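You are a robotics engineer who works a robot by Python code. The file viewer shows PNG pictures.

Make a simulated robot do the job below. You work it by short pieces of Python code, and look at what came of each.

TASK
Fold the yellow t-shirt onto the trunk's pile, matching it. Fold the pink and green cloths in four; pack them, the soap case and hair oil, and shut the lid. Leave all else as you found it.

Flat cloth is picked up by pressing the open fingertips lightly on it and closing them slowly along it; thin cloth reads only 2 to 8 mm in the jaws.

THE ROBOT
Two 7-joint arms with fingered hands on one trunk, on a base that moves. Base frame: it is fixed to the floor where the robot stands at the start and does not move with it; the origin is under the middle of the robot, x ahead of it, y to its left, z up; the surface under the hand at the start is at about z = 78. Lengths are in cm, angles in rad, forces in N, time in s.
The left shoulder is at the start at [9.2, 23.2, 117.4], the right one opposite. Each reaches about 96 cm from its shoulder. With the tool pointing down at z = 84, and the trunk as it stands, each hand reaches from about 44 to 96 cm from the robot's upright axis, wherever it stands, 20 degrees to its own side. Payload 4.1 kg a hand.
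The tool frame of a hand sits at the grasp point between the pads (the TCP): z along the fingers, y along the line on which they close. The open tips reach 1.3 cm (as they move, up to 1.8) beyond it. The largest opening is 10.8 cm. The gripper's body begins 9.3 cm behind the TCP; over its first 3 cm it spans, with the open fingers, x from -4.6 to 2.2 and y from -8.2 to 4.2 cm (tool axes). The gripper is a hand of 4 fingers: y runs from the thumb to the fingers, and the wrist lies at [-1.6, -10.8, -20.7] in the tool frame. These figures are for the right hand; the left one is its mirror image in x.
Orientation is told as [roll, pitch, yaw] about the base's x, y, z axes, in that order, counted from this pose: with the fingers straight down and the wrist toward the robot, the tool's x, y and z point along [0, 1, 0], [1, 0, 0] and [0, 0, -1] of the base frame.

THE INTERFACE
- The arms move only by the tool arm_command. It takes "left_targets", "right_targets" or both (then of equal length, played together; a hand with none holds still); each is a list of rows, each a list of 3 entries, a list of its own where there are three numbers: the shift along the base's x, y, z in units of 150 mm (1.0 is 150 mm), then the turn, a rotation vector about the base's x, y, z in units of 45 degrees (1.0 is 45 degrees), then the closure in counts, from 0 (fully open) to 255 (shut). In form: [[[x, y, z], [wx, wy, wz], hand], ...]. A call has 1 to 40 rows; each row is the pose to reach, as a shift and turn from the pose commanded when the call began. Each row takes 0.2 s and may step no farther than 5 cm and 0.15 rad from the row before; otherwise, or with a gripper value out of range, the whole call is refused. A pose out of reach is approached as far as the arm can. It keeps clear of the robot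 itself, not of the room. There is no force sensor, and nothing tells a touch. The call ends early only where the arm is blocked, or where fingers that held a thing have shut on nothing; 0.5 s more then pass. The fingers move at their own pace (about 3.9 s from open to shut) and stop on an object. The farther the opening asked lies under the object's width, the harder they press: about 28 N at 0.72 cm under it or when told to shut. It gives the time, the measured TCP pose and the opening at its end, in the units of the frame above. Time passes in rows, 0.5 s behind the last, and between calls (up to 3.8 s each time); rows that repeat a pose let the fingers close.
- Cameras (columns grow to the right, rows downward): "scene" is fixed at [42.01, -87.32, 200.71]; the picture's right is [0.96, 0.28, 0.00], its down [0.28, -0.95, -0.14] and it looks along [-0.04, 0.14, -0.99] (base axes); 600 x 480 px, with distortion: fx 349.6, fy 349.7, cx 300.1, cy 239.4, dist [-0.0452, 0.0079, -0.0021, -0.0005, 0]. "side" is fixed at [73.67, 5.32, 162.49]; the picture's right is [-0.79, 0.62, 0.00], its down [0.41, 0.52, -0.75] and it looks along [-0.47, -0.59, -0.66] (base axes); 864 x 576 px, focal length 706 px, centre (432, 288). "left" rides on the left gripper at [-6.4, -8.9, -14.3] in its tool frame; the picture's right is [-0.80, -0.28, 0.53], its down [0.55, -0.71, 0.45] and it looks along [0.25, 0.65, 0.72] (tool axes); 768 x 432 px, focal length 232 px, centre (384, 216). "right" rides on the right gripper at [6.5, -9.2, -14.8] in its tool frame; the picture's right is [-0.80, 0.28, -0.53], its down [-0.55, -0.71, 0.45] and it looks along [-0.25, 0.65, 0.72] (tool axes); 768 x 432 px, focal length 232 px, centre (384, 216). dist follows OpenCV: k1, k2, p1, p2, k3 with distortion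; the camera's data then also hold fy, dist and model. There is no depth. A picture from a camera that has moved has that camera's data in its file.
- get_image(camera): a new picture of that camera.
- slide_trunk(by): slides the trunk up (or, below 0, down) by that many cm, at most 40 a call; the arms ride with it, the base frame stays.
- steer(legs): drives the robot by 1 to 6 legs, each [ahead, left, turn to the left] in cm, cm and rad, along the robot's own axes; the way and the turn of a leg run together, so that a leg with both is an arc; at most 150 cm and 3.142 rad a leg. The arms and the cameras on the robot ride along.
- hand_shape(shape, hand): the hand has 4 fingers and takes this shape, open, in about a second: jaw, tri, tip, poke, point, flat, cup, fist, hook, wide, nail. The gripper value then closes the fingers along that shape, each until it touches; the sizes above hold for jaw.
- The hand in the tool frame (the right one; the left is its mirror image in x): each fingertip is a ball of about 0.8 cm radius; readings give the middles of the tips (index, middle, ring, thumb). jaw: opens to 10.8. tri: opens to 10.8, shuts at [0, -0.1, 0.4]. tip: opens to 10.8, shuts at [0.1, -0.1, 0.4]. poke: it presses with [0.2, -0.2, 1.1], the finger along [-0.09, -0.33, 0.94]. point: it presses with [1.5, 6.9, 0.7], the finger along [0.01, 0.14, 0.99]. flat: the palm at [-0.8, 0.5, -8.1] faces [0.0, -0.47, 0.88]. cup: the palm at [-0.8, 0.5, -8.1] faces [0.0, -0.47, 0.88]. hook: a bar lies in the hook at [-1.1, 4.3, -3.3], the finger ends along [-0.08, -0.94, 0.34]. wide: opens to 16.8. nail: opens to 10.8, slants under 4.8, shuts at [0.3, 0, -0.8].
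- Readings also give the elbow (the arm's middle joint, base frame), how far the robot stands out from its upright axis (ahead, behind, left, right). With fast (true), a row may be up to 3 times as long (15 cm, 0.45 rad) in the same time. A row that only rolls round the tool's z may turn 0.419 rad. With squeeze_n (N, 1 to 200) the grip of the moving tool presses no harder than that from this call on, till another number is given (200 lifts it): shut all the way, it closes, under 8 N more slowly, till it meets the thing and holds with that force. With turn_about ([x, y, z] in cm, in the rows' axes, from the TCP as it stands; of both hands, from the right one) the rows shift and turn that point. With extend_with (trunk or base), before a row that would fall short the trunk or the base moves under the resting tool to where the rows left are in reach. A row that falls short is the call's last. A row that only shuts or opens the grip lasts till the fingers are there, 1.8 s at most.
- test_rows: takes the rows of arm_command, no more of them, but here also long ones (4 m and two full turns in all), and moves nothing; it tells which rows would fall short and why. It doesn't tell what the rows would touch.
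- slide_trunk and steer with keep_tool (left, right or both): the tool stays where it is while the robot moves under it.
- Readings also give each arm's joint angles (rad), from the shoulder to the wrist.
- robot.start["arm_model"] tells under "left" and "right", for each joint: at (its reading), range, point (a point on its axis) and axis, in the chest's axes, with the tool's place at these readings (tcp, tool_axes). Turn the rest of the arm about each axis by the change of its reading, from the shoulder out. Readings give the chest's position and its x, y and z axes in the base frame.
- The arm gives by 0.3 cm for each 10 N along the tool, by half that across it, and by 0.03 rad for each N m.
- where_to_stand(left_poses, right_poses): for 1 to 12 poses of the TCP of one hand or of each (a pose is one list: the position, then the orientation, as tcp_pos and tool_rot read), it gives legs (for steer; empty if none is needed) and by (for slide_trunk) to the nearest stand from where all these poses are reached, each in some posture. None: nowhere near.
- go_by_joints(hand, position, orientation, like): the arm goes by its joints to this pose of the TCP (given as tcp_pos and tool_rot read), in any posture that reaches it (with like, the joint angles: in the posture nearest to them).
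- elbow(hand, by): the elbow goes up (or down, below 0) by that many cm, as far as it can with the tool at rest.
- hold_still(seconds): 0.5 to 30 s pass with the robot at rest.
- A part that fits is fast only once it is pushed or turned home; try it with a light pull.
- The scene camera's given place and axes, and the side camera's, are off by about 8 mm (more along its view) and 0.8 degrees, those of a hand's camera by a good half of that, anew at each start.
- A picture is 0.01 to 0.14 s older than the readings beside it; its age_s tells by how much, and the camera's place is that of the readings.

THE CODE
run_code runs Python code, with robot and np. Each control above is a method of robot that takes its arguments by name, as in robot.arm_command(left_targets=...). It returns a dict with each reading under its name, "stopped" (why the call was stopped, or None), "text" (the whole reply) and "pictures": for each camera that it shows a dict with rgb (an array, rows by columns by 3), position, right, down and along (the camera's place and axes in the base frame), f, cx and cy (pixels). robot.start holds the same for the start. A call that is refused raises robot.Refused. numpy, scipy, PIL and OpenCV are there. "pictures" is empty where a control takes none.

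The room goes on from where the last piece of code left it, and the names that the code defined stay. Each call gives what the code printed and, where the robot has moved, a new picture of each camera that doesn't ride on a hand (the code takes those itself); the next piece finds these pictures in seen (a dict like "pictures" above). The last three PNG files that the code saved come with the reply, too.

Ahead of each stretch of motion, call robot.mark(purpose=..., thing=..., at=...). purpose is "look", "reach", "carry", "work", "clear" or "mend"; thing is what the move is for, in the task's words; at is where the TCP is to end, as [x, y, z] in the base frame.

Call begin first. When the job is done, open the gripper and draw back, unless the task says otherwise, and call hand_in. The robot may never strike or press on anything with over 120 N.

Request:
begin()

```text
The code runs in /workdir/runs/start0.
time: 0.0
left_tcp_pos: [61.44, -9.08, 92.62]
left_tool_rot: [0.002, 0.0, -0.002]
left_width: 10.75
left_shape: jaw
left_fingertips: [[-0.87, 6.04, 0.39], [0.9, 6.15, 0.44], [2.75, 6.22, 0.01], [0.7, -6.16, 0.1]]
left_joint angles: [1.663, 0.457, -1.44, 1.56, -2.093, 1.354, -1.604]
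left_elbow: [47.3, 24.8, 122.0]
right_tcp_pos: [43.66, -53.41, 89.11]
right_tool_rot: [-0.002, 0.002, 0.002]
right_width: 10.79
right_shape: jaw
right_fingertips: [[0.91, 6.17, 0.42], [-1.03, 6.2, 0.42], [-2.88, 6.18, 0.01], [-0.69, -6.15, 0.17]]
right_joint angles: [0.058, 0.614, 0.859, 1.988, -2.285, 1.843, 2.796]
right_elbow: [11.3, -47.9, 85.4]
trunk travel left (down, up): [-65.8, 28.2]
robot x, y, heading: [-0.1, 0.23, 0.002]
stands out: [70.0, 29.0, 32.0, 66.0]
chest position: [0.4, -0.24, 115.09]
chest axes: [[1.0, 0.0, -0.0035], [0.0, 1.0, 0.002], [0.0035, -0.002, 1.0]]
at 0 s; pictures: scene, side
```

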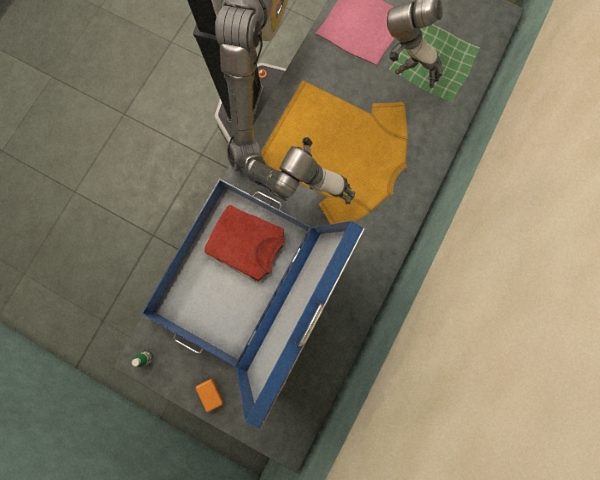

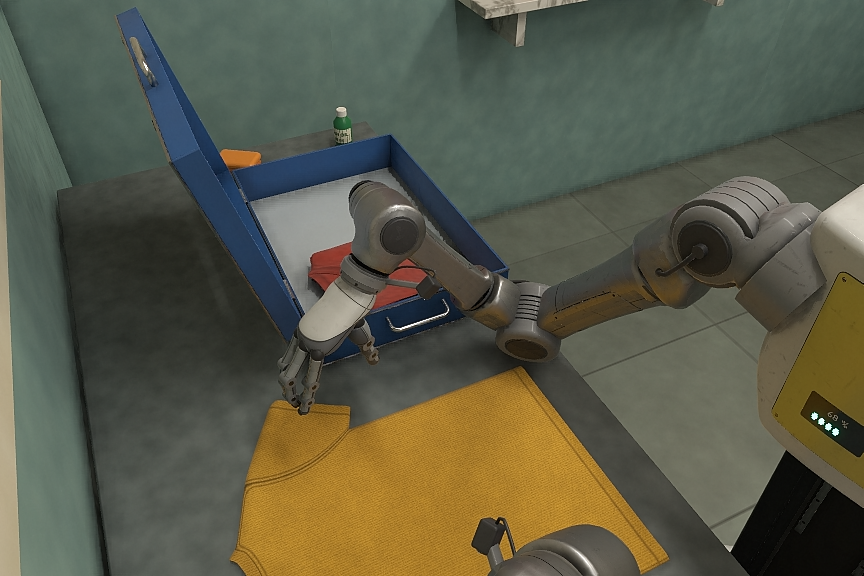

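```python
import numpy as np, cv2
from PIL import Image
print(robot.start.keys())
print(robot.start['arm_model'])
P={}
for c in ['scene','side','left','right']:
    r=robot.get_image(camera=c)
    p=r['pictures'][c]; P[c]=p
    print(c,{k:v for k,v in p.items() if k!='rgb'}, p['rgb'].shape)
def save(a,name,scale=1):
    im=Image.fromarray(np.ascontiguousarray(a))
    if scale!=1: im=im.resize((int(im.width*scale),int(im.height*scale)),Image.LANCZOS)
    im.save(name)
save(P['scene']['rgb'],'scene.png',2.5)
save(P['left']['rgb'],'left.png',1.5)
save(P['right']['rgb'],'right.png',1.5)
print(r.keys())
```

```text
dict_keys(['stopped', 'text', 'time', 'left_tcp_pos', 'left_tool_rot', 'left_width', 'left_shape', 'left_fingertips', 'left_joint angles', 'left_elbow', 'right_tcp_pos', 'right_tool_rot', 'right_width', 'right_shape', 'right_fingertips', 'right_joint angles', 'right_elbow', 'trunk travel left (down, up)', 'robot x, y, heading', 'stands out', 'chest position', 'chest axes', 'pictures', 'arm_model'])
{'left': {'at': [1.66365, 0.4564, -1.44059, 1.55963, -2.09178, 1.3549, -1.60308], 'range': [[-1.15192, 2.96706], [-0.40143, 2.56563], [-2.56563, 2.56563], [0.03491, 2.51327], [-2.86234, 2.86234], [-2.00713, 2.00713], [-3.00197, 3.00197]], 'point': [[6.6, 16.8, 0.02], [8.76, 23.46, 2.28], [20.05, 24.86, 3.85], [46.84, 25.05, 7.04], [51.56, 15.15, 5.91], [49.82, -6.99, -1.37], [53.17, -7.01, -5.74]], 'axis': [[0.001, -0.9559, -0.2936], [-0.096, -0.2923, 0.9515], [-0.9831, -0.1221, -0.1367], [0.1154, 0.1666, -0.9792], [-0.1532, 0.977, 0.1482], [0.7938, 0.0323, 0.6074], [-0.6078, 0.0035, 0.7941]], 'slides': [False, False, False, False, False, False, False], 'tcp': [60.8, -8.7, -21.98], 'tool_axes': [[0.0021, 1.0, -0.0028], [1.0, -0.0021, 0.0075], [0.0075, -0.0028, -1.0]]},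 'right': {'at': [0.05812, 0.61348, 0.85905, 1.98845, -2.28394, 1.84359, 2.79637], 'range': [[-1.15192, 2.96706], [-0.40143, 2.56563], [-2.56563, 2.56563], [0.03491, 2.51327], [-2.86234, 2.86234], [-2.00713, 2.00713], [-3.00197, 3.00197]], 'point': [[6.6, -16.33, 0.09], [6.72, -23.69, 0.11], [7.39, -30.32, -9.25], [10.96, -47.69, -29.59], [17.84, -53.52, -23.25], [32.12, -54.58, -4.78], [35.45, -54.6, -9.15]], 'axis': [[-0.001, -0.9547, 0.2975], [-0.9981, -0.0173, -0.0589], [0.058, -0.5769, -0.8147], [-0.7688, -0.5465, 0.3322], [0.5586, -0.3209, 0.7648], [0.2675, 0.9426, 0.2001], [0.6055, -0.0029, -0.7958]], 'slides': [False, False, False, False, False, False, False], 'tcp': [43.04, -53.05, -25.43], 'tool_axes': [[-0.002, 1.0, -0.0051], [1.0, 0.002, 0.0046], [0.0047, -0.0051, -1.0]]}}
scene {'position': array([ 42.01, -87.32, 200.71]), 'right': array([0.9605, 0.2784, 0.    ]), 'down': array([ 0.2756, -0.9508, -0.1413]), 'along': array([-0.0393,  0.1357, -0.99  ]), 'f': 349.6, 'cx': 300.1, 'cy': 239.4, 'fy': 349.7, 'dist': array([-0.0452,  0.0079, -0.0021, -0.0005,  0.    ]), 'model': 'radial', 'age_s': 0.048} (480, 600, 3)
side {'position': array([ 73.67,   5.32, 162.49]), 'right': array([-0.7854,  0.6189,  0.    ]), 'down': array([ 0.406 ,  0.5152, -0.7548]), 'along': array([-0.4672, -0.5928, -0.656 ]), 'f': 705.6, 'cx': 432.0, 'cy': 288.0, 'age_s': 0.027} (576, 864, 3)
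left {'position': array([ 52.57, -15.58, 106.92]), 'right': array([-0.2828, -0.7971, -0.5335]), 'down': array([-0.7052,  0.5498, -0.4476]), 'along': array([ 0.6501,  0.2497, -0.7176]), 'f': 232.0, 'cx': 384.0, 'cy': 216.0, 'age_s': 0.033} (432, 768, 3)
right {'position': array([ 34.45, -46.86, 103.81]), 'right': array([ 0.2872, -0.7961,  0.5327]), 'down': array([-0.7044, -0.5524, -0.4457]), 'along': array([ 0.649 , -0.2473, -0.7194]), 'f': 232.0, 'cx': 384.0, 'cy': 216.0, 'age_s': 0.025} (432, 768, 3)
dict_keys(['stopped', 'text', 'taken', 'pictures'])
at 0 s; pictures: scene.png, left.png, right.png
```

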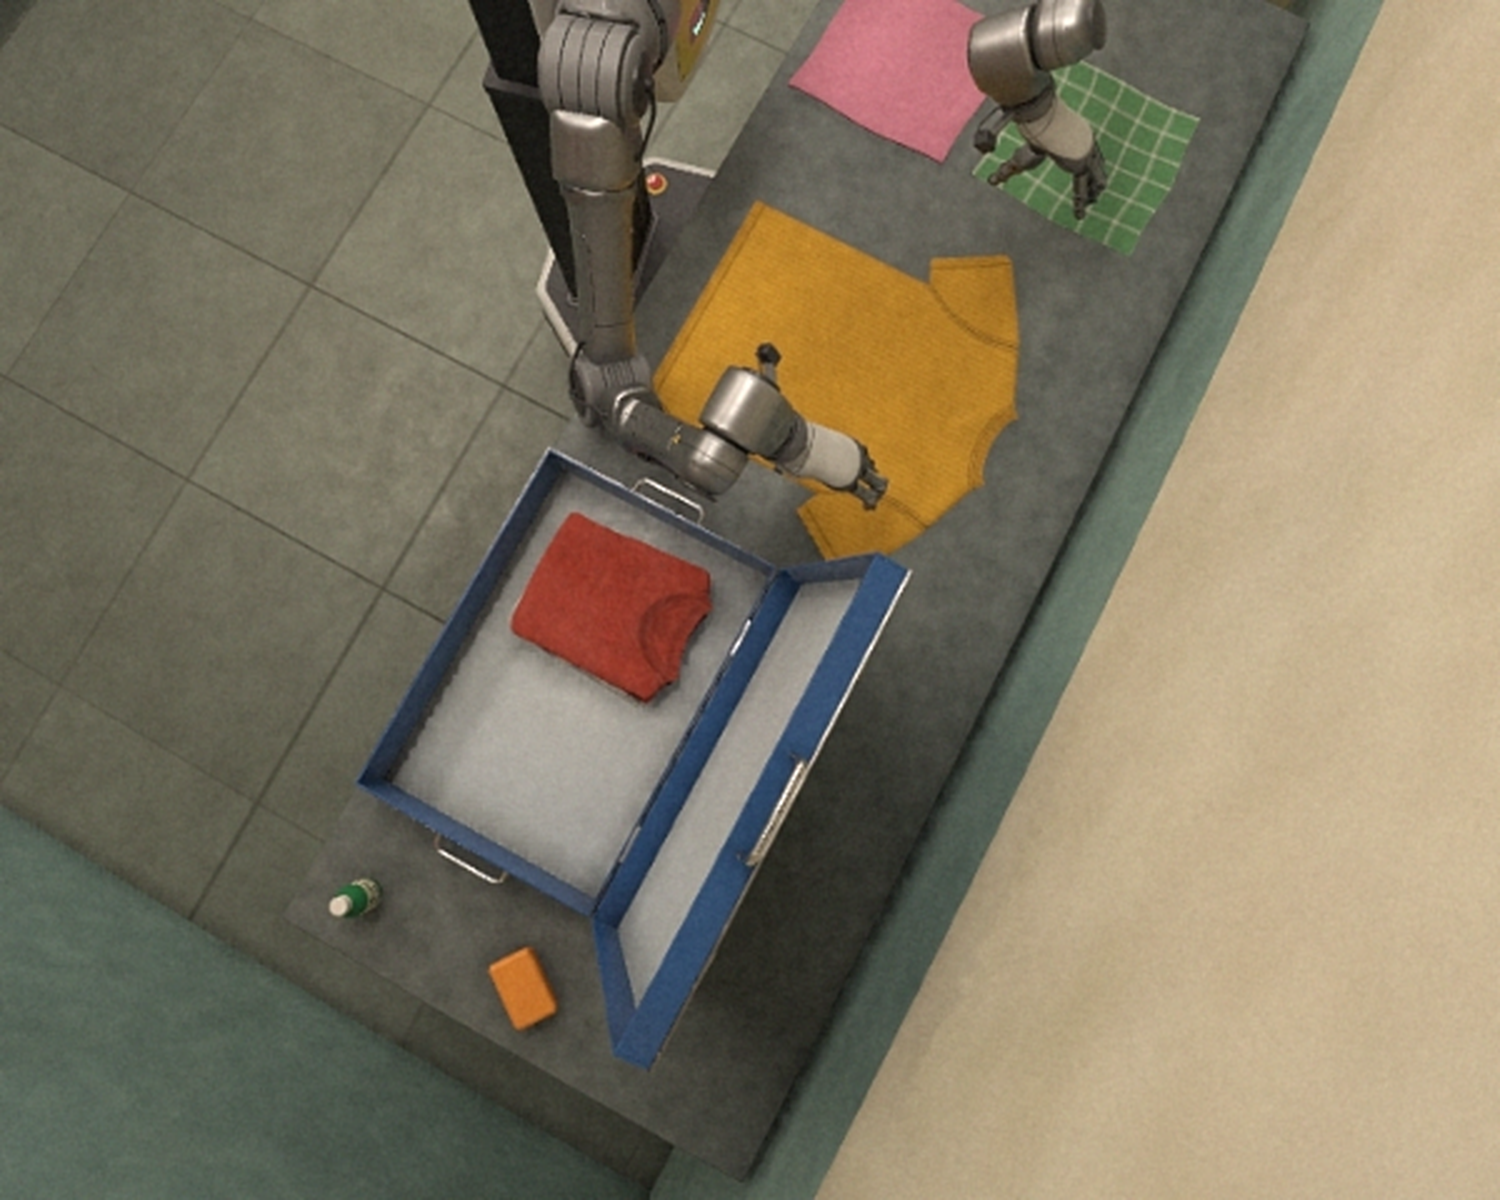

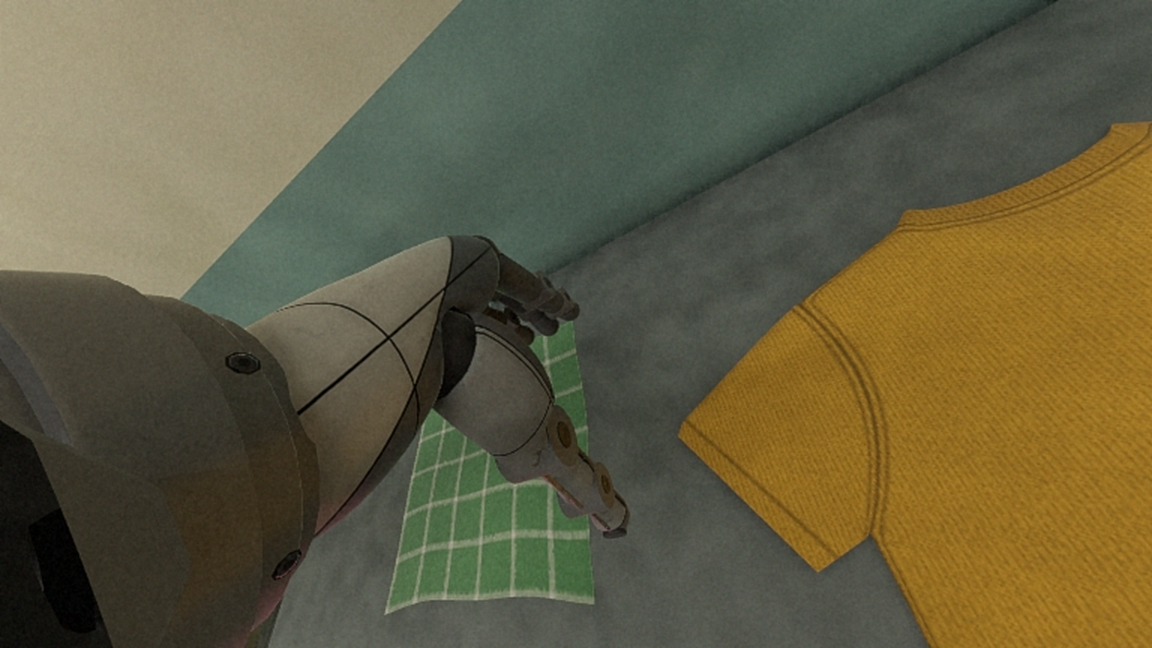

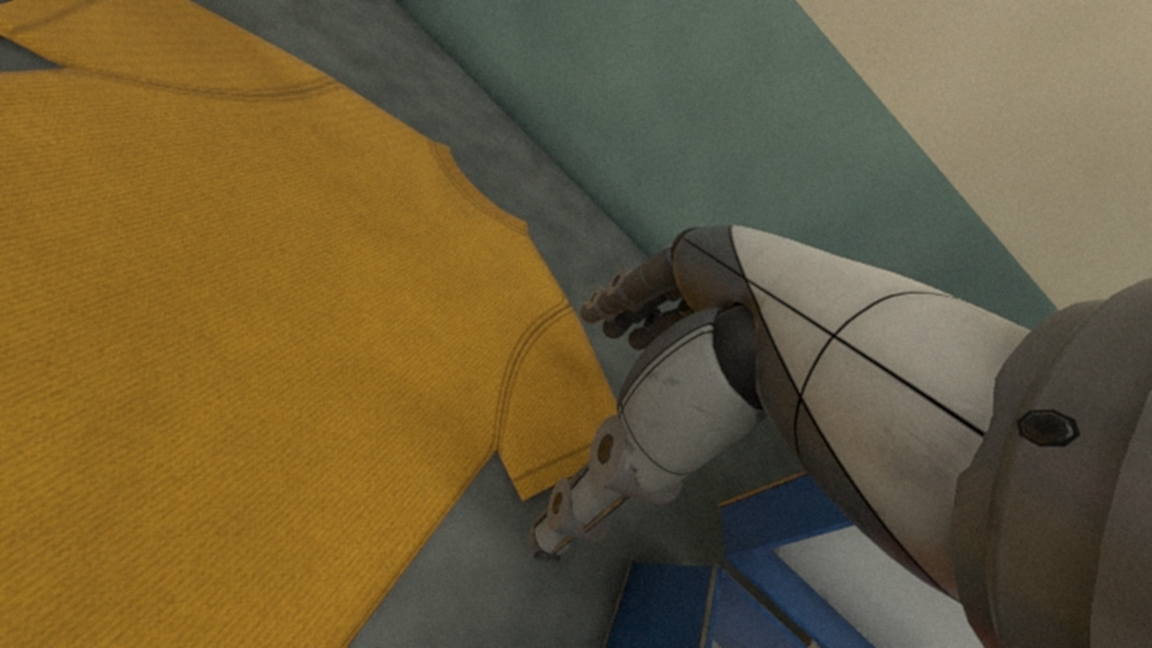

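```python
from scipy.spatial.transform import Rotation as Rot
from PIL import ImageDraw
def proj(p,X):
    X=np.atleast_2d(np.array(X,float))-p['position']
    x=X@p['right']; y=X@p['down']; z=X@p['along']
    xn=x/z; yn=y/z
    if 'dist' in p:
        k1,k2,p1,p2,k3=p['dist']; r2=xn*xn+yn*yn
        rad=1+k1*r2+k2*r2*r2+k3*r2**3
        xd=xn*rad+2*p1*xn*yn+p2*(r2+2*xn*xn); yd=yn*rad+p1*(r2+2*yn*yn)+2*p2*xn*yn
        xn,yn=xd,yd
    u=p['f']*xn+p['cx']; v=p.get('fy',p['f'])*yn+p['cy']
    u=np.where(z>0,u,-1e4); v=np.where(z>0,v,-1e4)
    return np.stack([u,v],-1)
def ray(p,uv):
    u,v=uv
    xd=(u-p['cx'])/p['f']; yd=(v-p['cy'])/p.get('fy',p['f'])
    xn,yn=xd,yd
    if 'dist' in p:
        k1,k2,p1,p2,k3=p['dist']
        for _ in range(20):
            r2=xn*xn+yn*yn; rad=1+k1*r2+k2*r2*r2+k3*r2**3
            xn=(xd-(2*p1*xn*yn+p2*(r2+2*xn*xn)))/rad; yn=(yd-(p1*(r2+2*yn*yn)+2*p2*xn*yn))/rad
    d=xn*p['right']+yn*p['down']+p['along']
    return d/np.linalg.norm(d)
def bp(p,uv,z=78.):
    d=ray(p,uv); t=(z-p['position'][2])/d[2]
    return p['position']+t*d
def tri(obs):
    A=np.zeros((3,3)); b=np.zeros(3)
    for p,uv in obs:
        d=ray(p,uv); M=np.eye(3)-np.outer(d,d); A+=M; b+=M@p['position']
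    X=np.linalg.solve(A,b)
    return X,[float(np.linalg.norm(np.cross(X-p['position'],ray(p,uv)))) for p,uv in obs]
def ortho(p,xr,yr,z=78.,s=8,grid=10,name=None,pts=None):
    # picture up = +x, left = +y
    H=int((xr[1]-xr[0])*s); W=int((yr[1]-yr[0])*s)
    xs=xr[1]-(np.arange(H)+.5)/s; ys=yr[1]-(np.arange(W)+.5)/s
    XX,YY=np.meshgrid(xs,ys,indexing='ij')
    uv=proj(p,np.stack([XX.ravel(),YY.ravel(),np.full(XX.size,z)],-1)).reshape(H,W,2).astype(np.float32)
    im=cv2.remap(np.ascontiguousarray(p['rgb']),uv[...,0]-.5,uv[...,1]-.5,cv2.INTER_CUBIC)
    if name:
        I=Image.fromarray(im); D=ImageDraw.Draw(I,'RGBA')
        if grid:
            for x in np.arange(np.ceil(xr[0]/grid)*grid,xr[1],grid):
                r=(xr[1]-x)*s; D.line([0,r,W,r],fill=(255,255,255,70)); D.text((2,r),f'x{x:.0f}',fill=(0,255,255,255))
            for y in np.arange(np.ceil(yr[0]/grid)*grid,yr[1],grid):
                c=(yr[1]-y)*s; D.line([c,0,c,H],fill=(255,255,255,70)); D.text((c+2,2),f'y{y:.0f}',fill=(0,255,255,255))
        if pts is not None:
            for q in pts:
                r=(xr[1]-q[0])*s; c=(yr[1]-q[1])*s; D.ellipse([c-3,r-3,c+3,r+3],outline=(255,0,255,255))
        I.save(name)
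    return im
ortho(P['scene'],(-30,110),(-160,40),s=7,name='o_scene.png')
ortho(P['side'],(-30,110),(-160,40),s=7,name='o_side.png')
save(P['side']['rgb'],'side.png',1.8)
```

```text
at 0 s; pictures: o_scene.png, o_side.png, side.png
```

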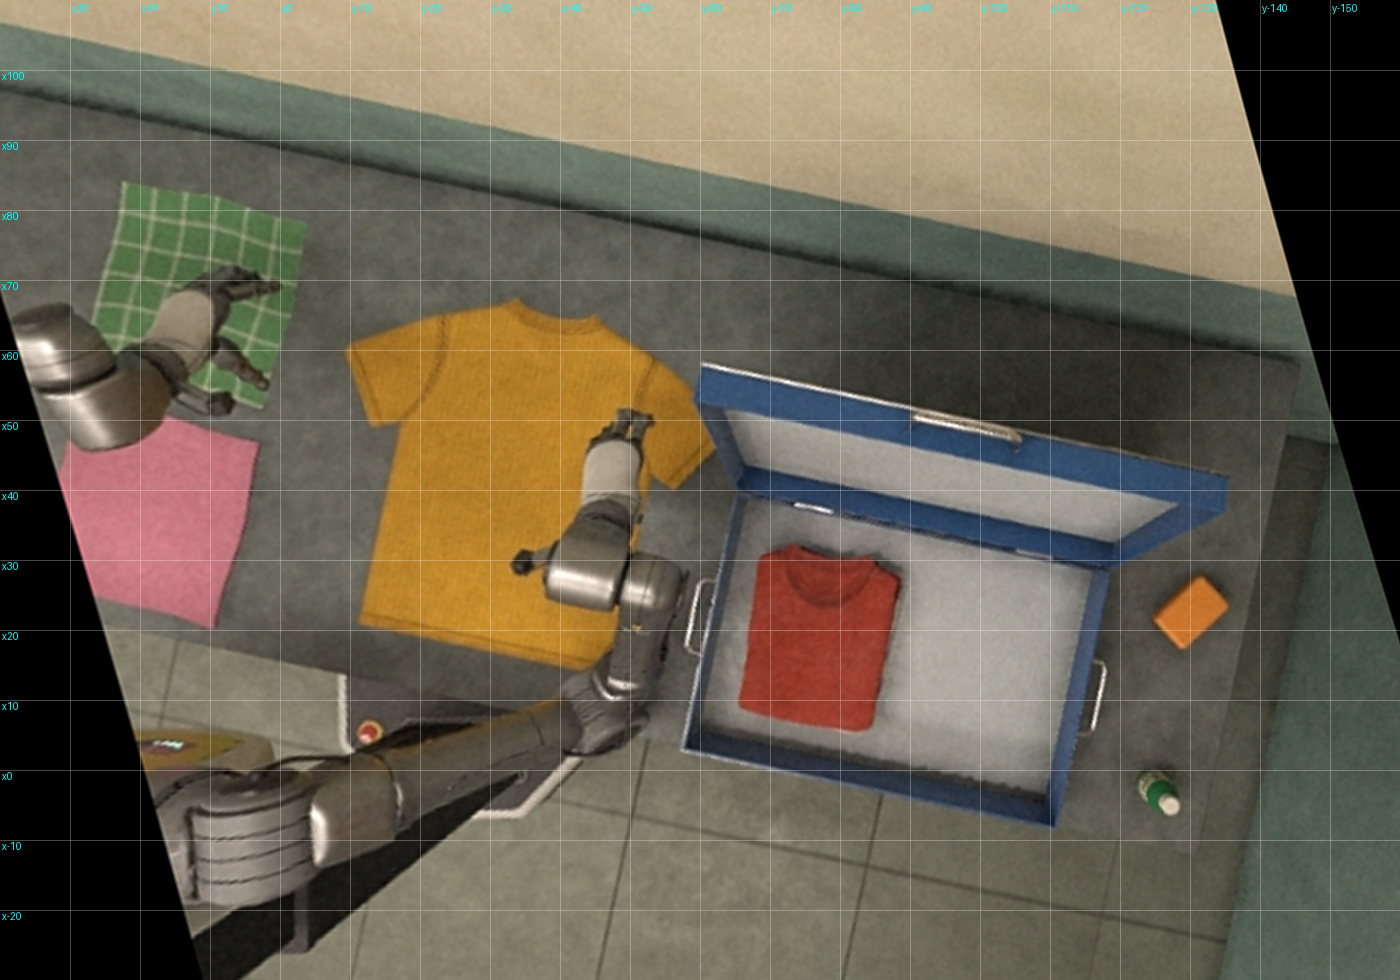

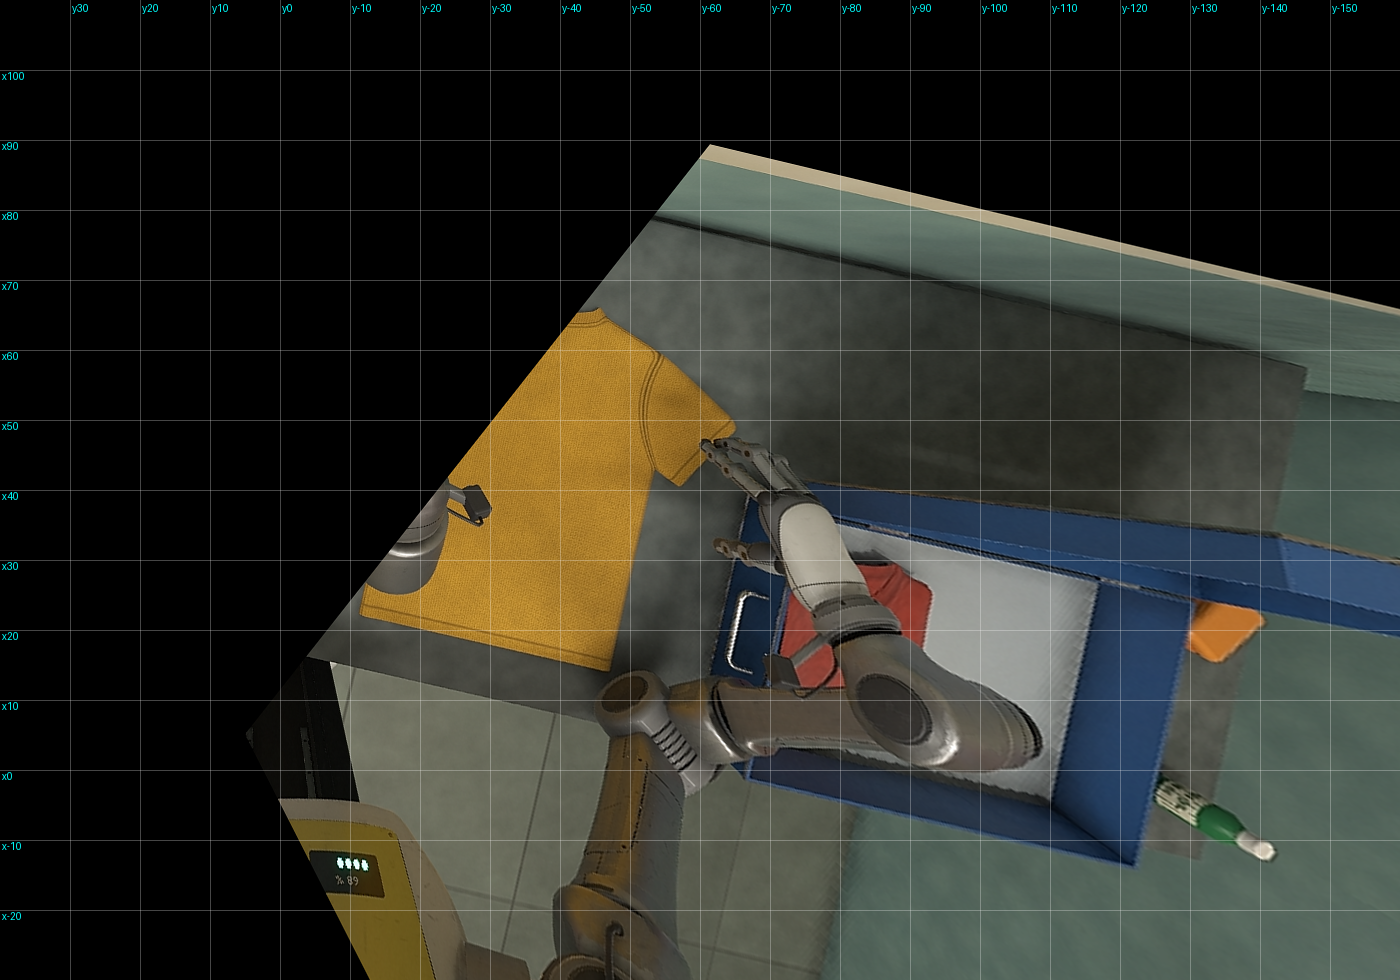

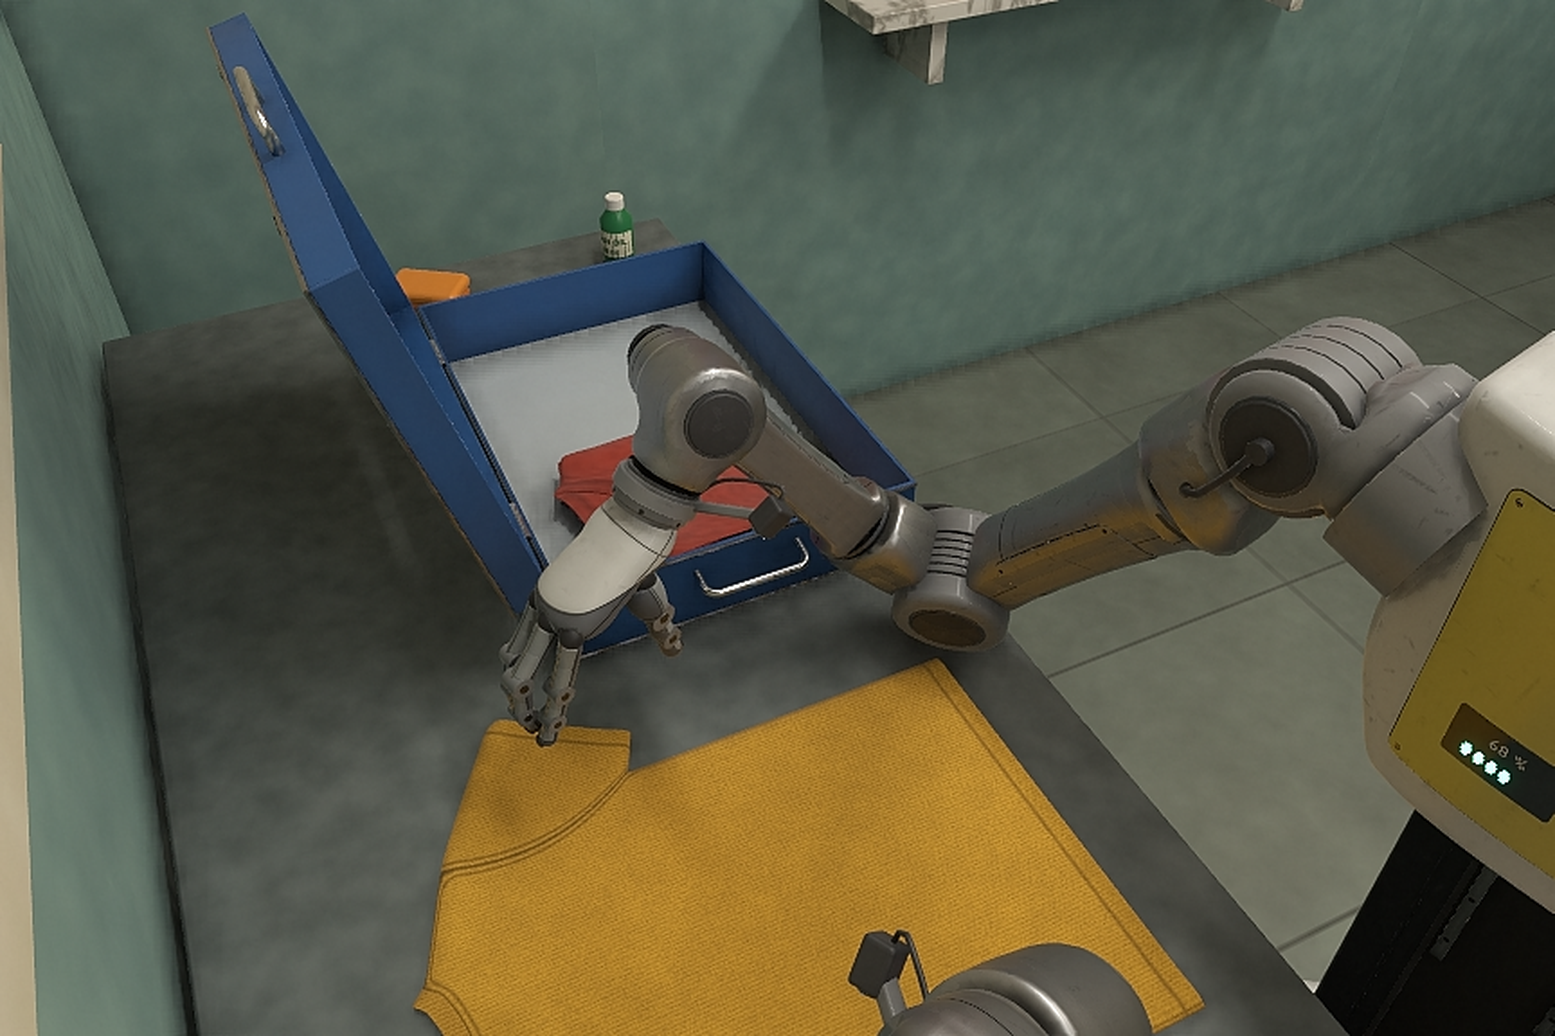

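```python
def crop(p,box,scale,name=None,ticks=10):
    a=p['rgb'] if isinstance(p,dict) else p
    x0,y0,x1,y1=box
    im=Image.fromarray(np.ascontiguousarray(a[y0:y1,x0:x1])).resize((int((x1-x0)*scale),int((y1-y0)*scale)),Image.BICUBIC)
    D=ImageDraw.Draw(im,'RGBA')
    if ticks:
        for x in range(-(-x0//ticks)*ticks,x1,ticks):
            D.line([(x-x0)*scale,0,(x-x0)*scale,6],fill=(0,255,255,255)); D.text(((x-x0)*scale+2,6),str(x),fill=(0,255,255,255))
        for y in range(-(-y0//ticks)*ticks,y1,ticks):
            D.line([0,(y-y0)*scale,6,(y-y0)*scale],fill=(0,255,255,255)); D.text((8,(y-y0)*scale-4),str(y),fill=(0,255,255,255))
    if name: im.save(name)
    return im
def avgpic(c,n=8):
    ps=[robot.get_image(camera=c)['pictures'][c] for _ in range(n)]
    p=dict(ps[-1]); p['rgb']=np.mean([q['rgb'].astype(float) for q in ps],0).round().astype(np.uint8)
    return p,np.std([q['rgb'].astype(float) for q in ps],0).mean()
S0,sd=avgpic('scene'); print(sd)
D0,sd=avgpic('side'); print(sd)
crop(S0,(190,170,330,300),9,'c1.png')
crop(D0,(200,90,520,380),4,'c2.png',20)
crop(S0,(110,290,290,440),7,'c3.png')
print(robot.get_image(camera='scene')['text'])
```

```text
2.0969409381157584
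0.611749799649263
taken
at 0 s; pictures: c1.png, c2.png, c3.png
```

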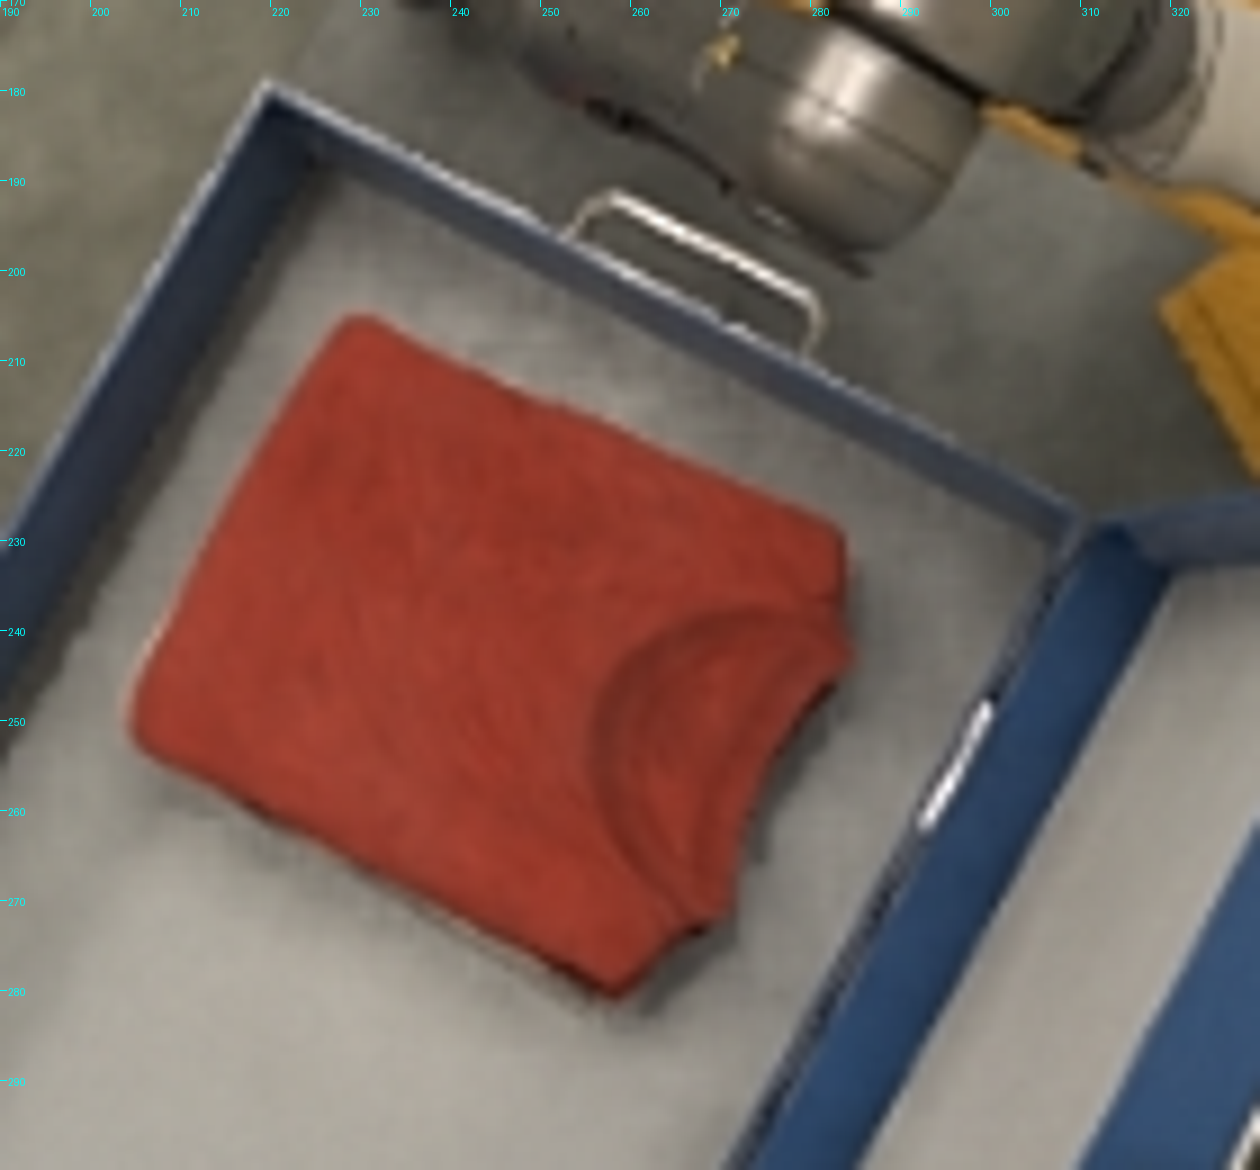

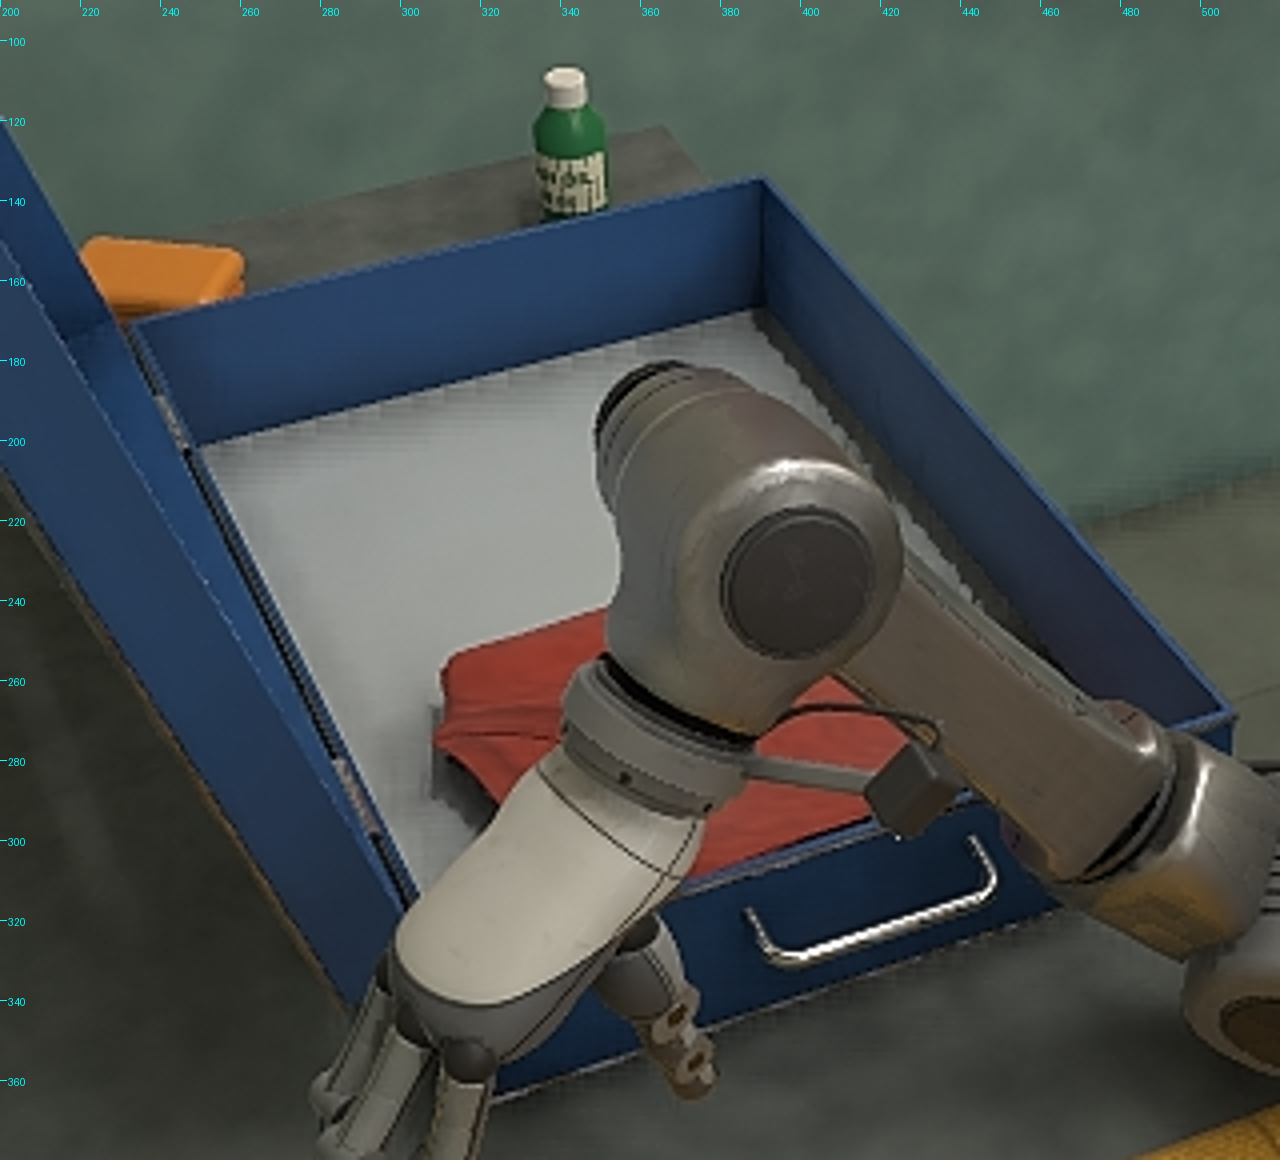

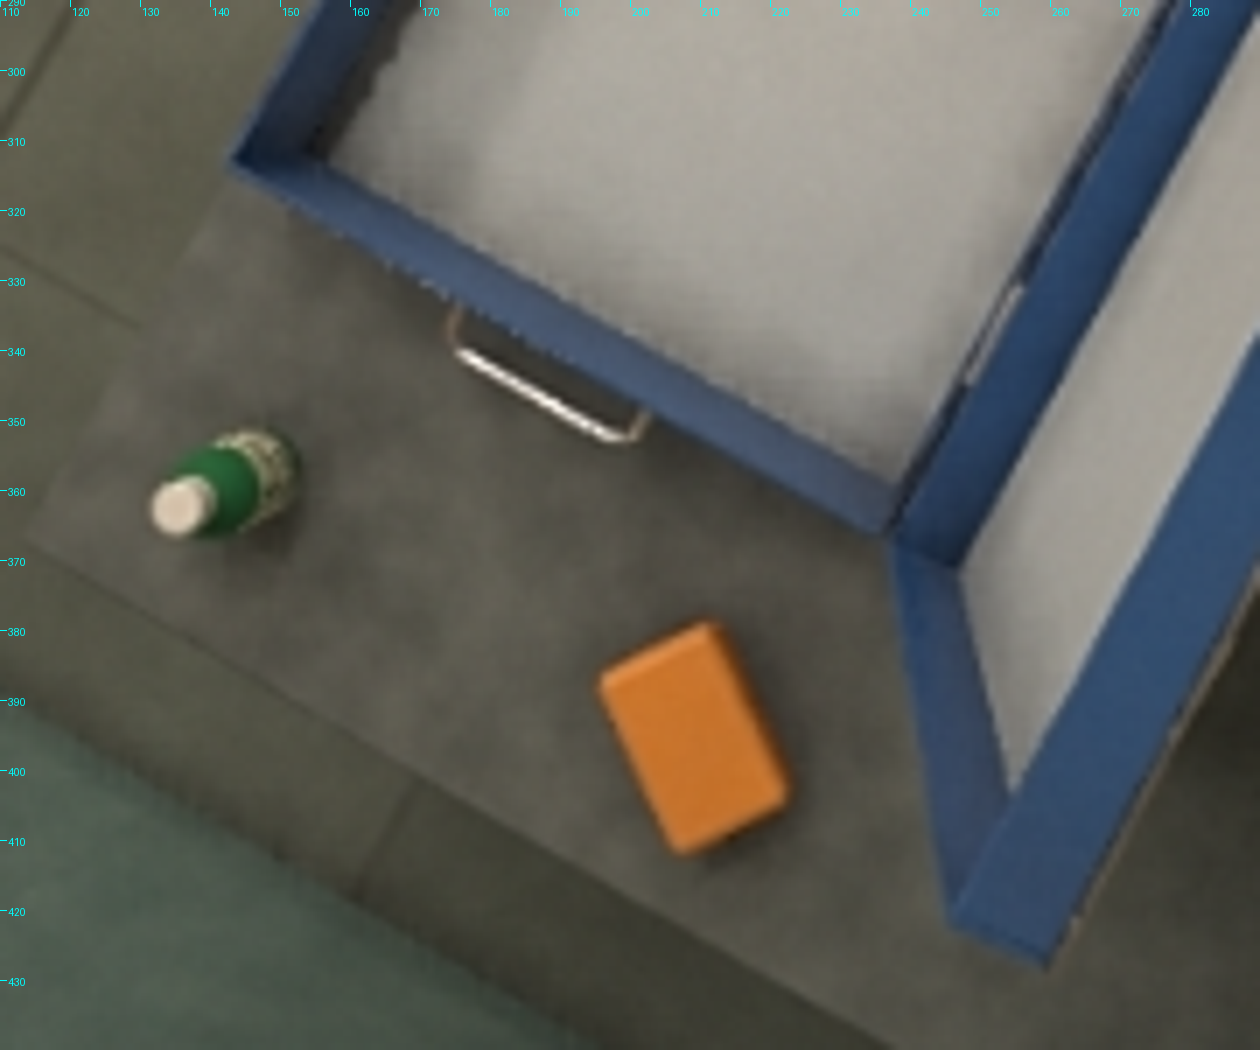

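```python
L0,_=avgpic('left',4); R0,_=avgpic('right',4)
crop(S0,(250,0,490,235),5.5,'c1.png')
crop(D0,(210,340,690,576),3,'c2.png',20)
crop(L0,(240,0,768,432),2.6,'c3.png',20)
```

```text
at 0 s; pictures: c1.png, c2.png, c3.png
```

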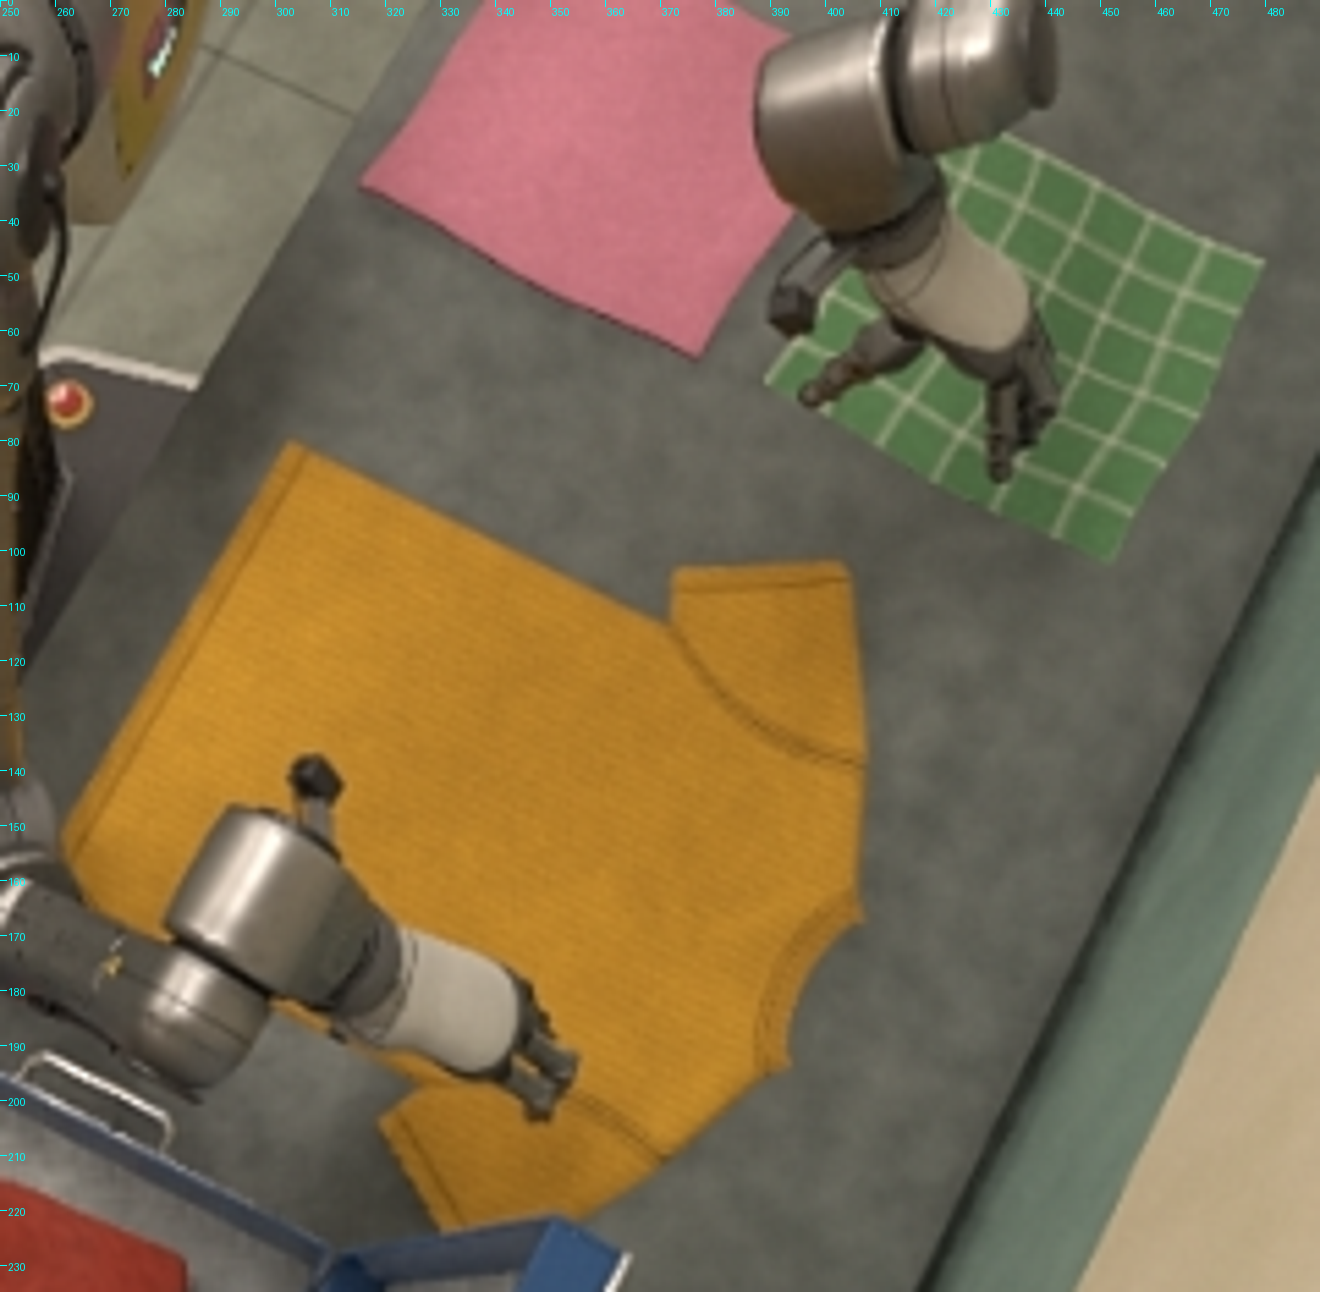

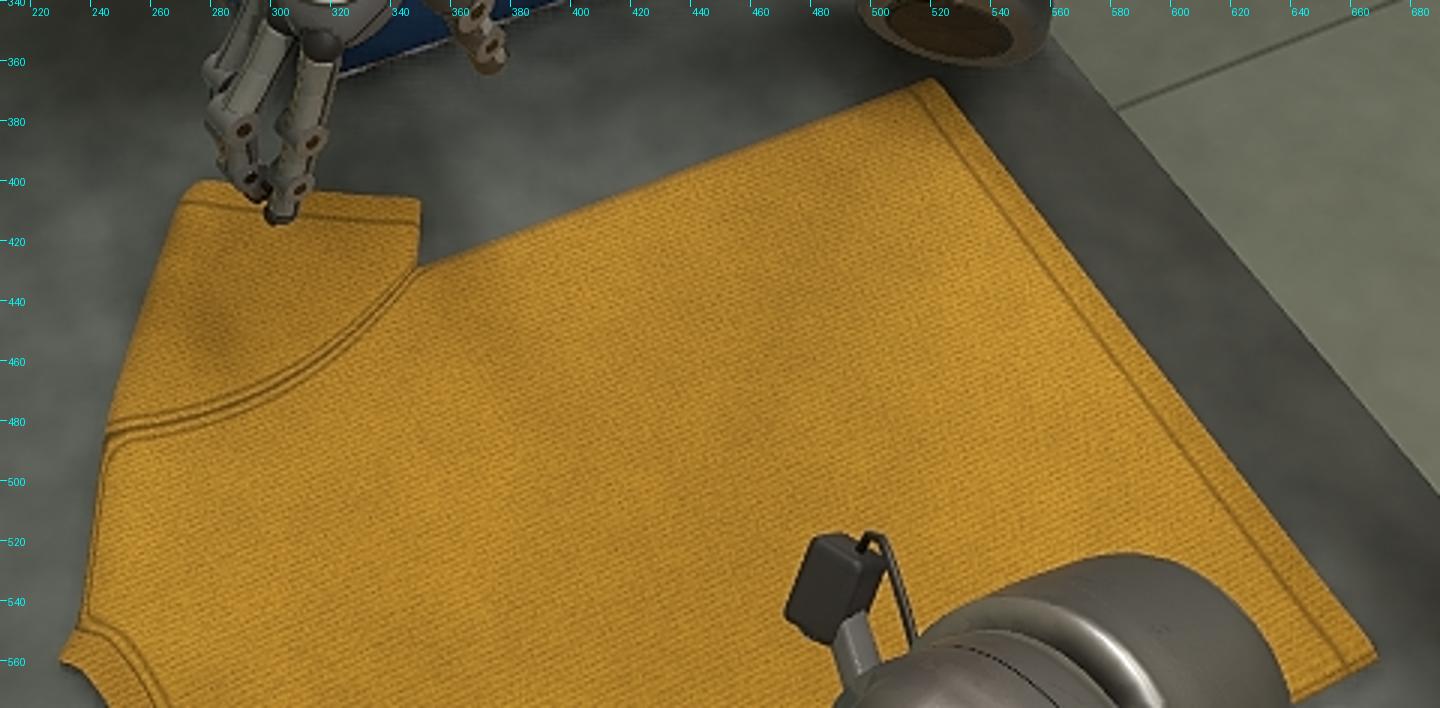

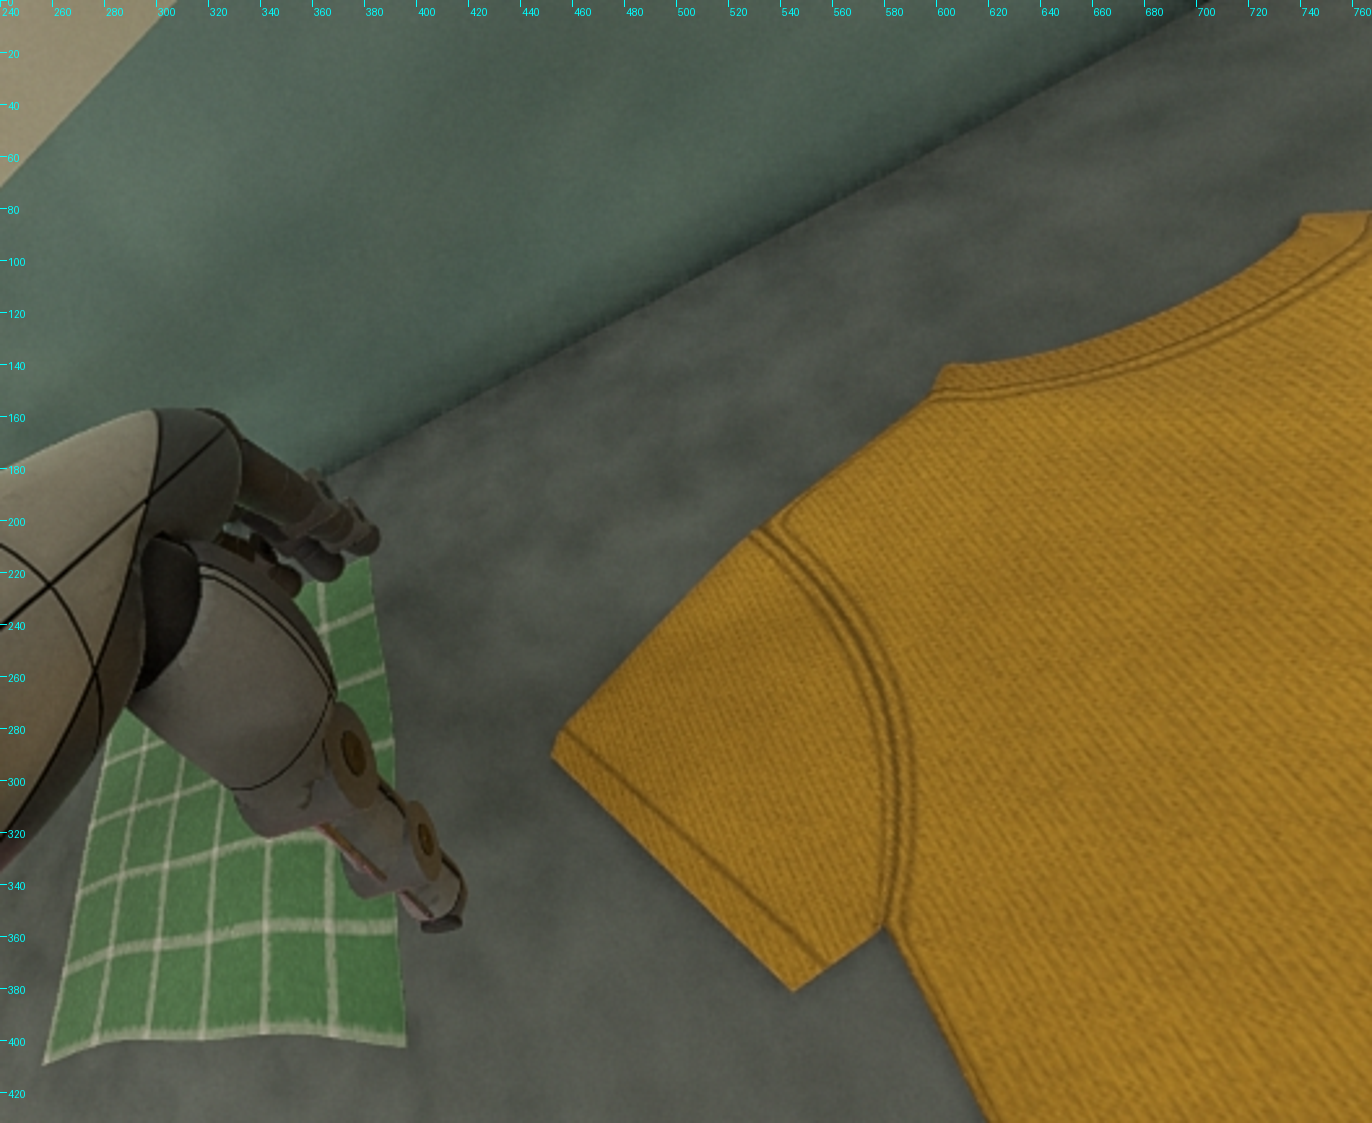

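```python
crop(R0,(0,0,580,432),2.5,'c1.png',20)
crop(D0,(40,0,320,260),4.5,'c2.png',20)
crop(S0,(230,200,390,440),5,'c3.png')
```

```text
at 0 s; pictures: c1.png, c2.png, c3.png
```

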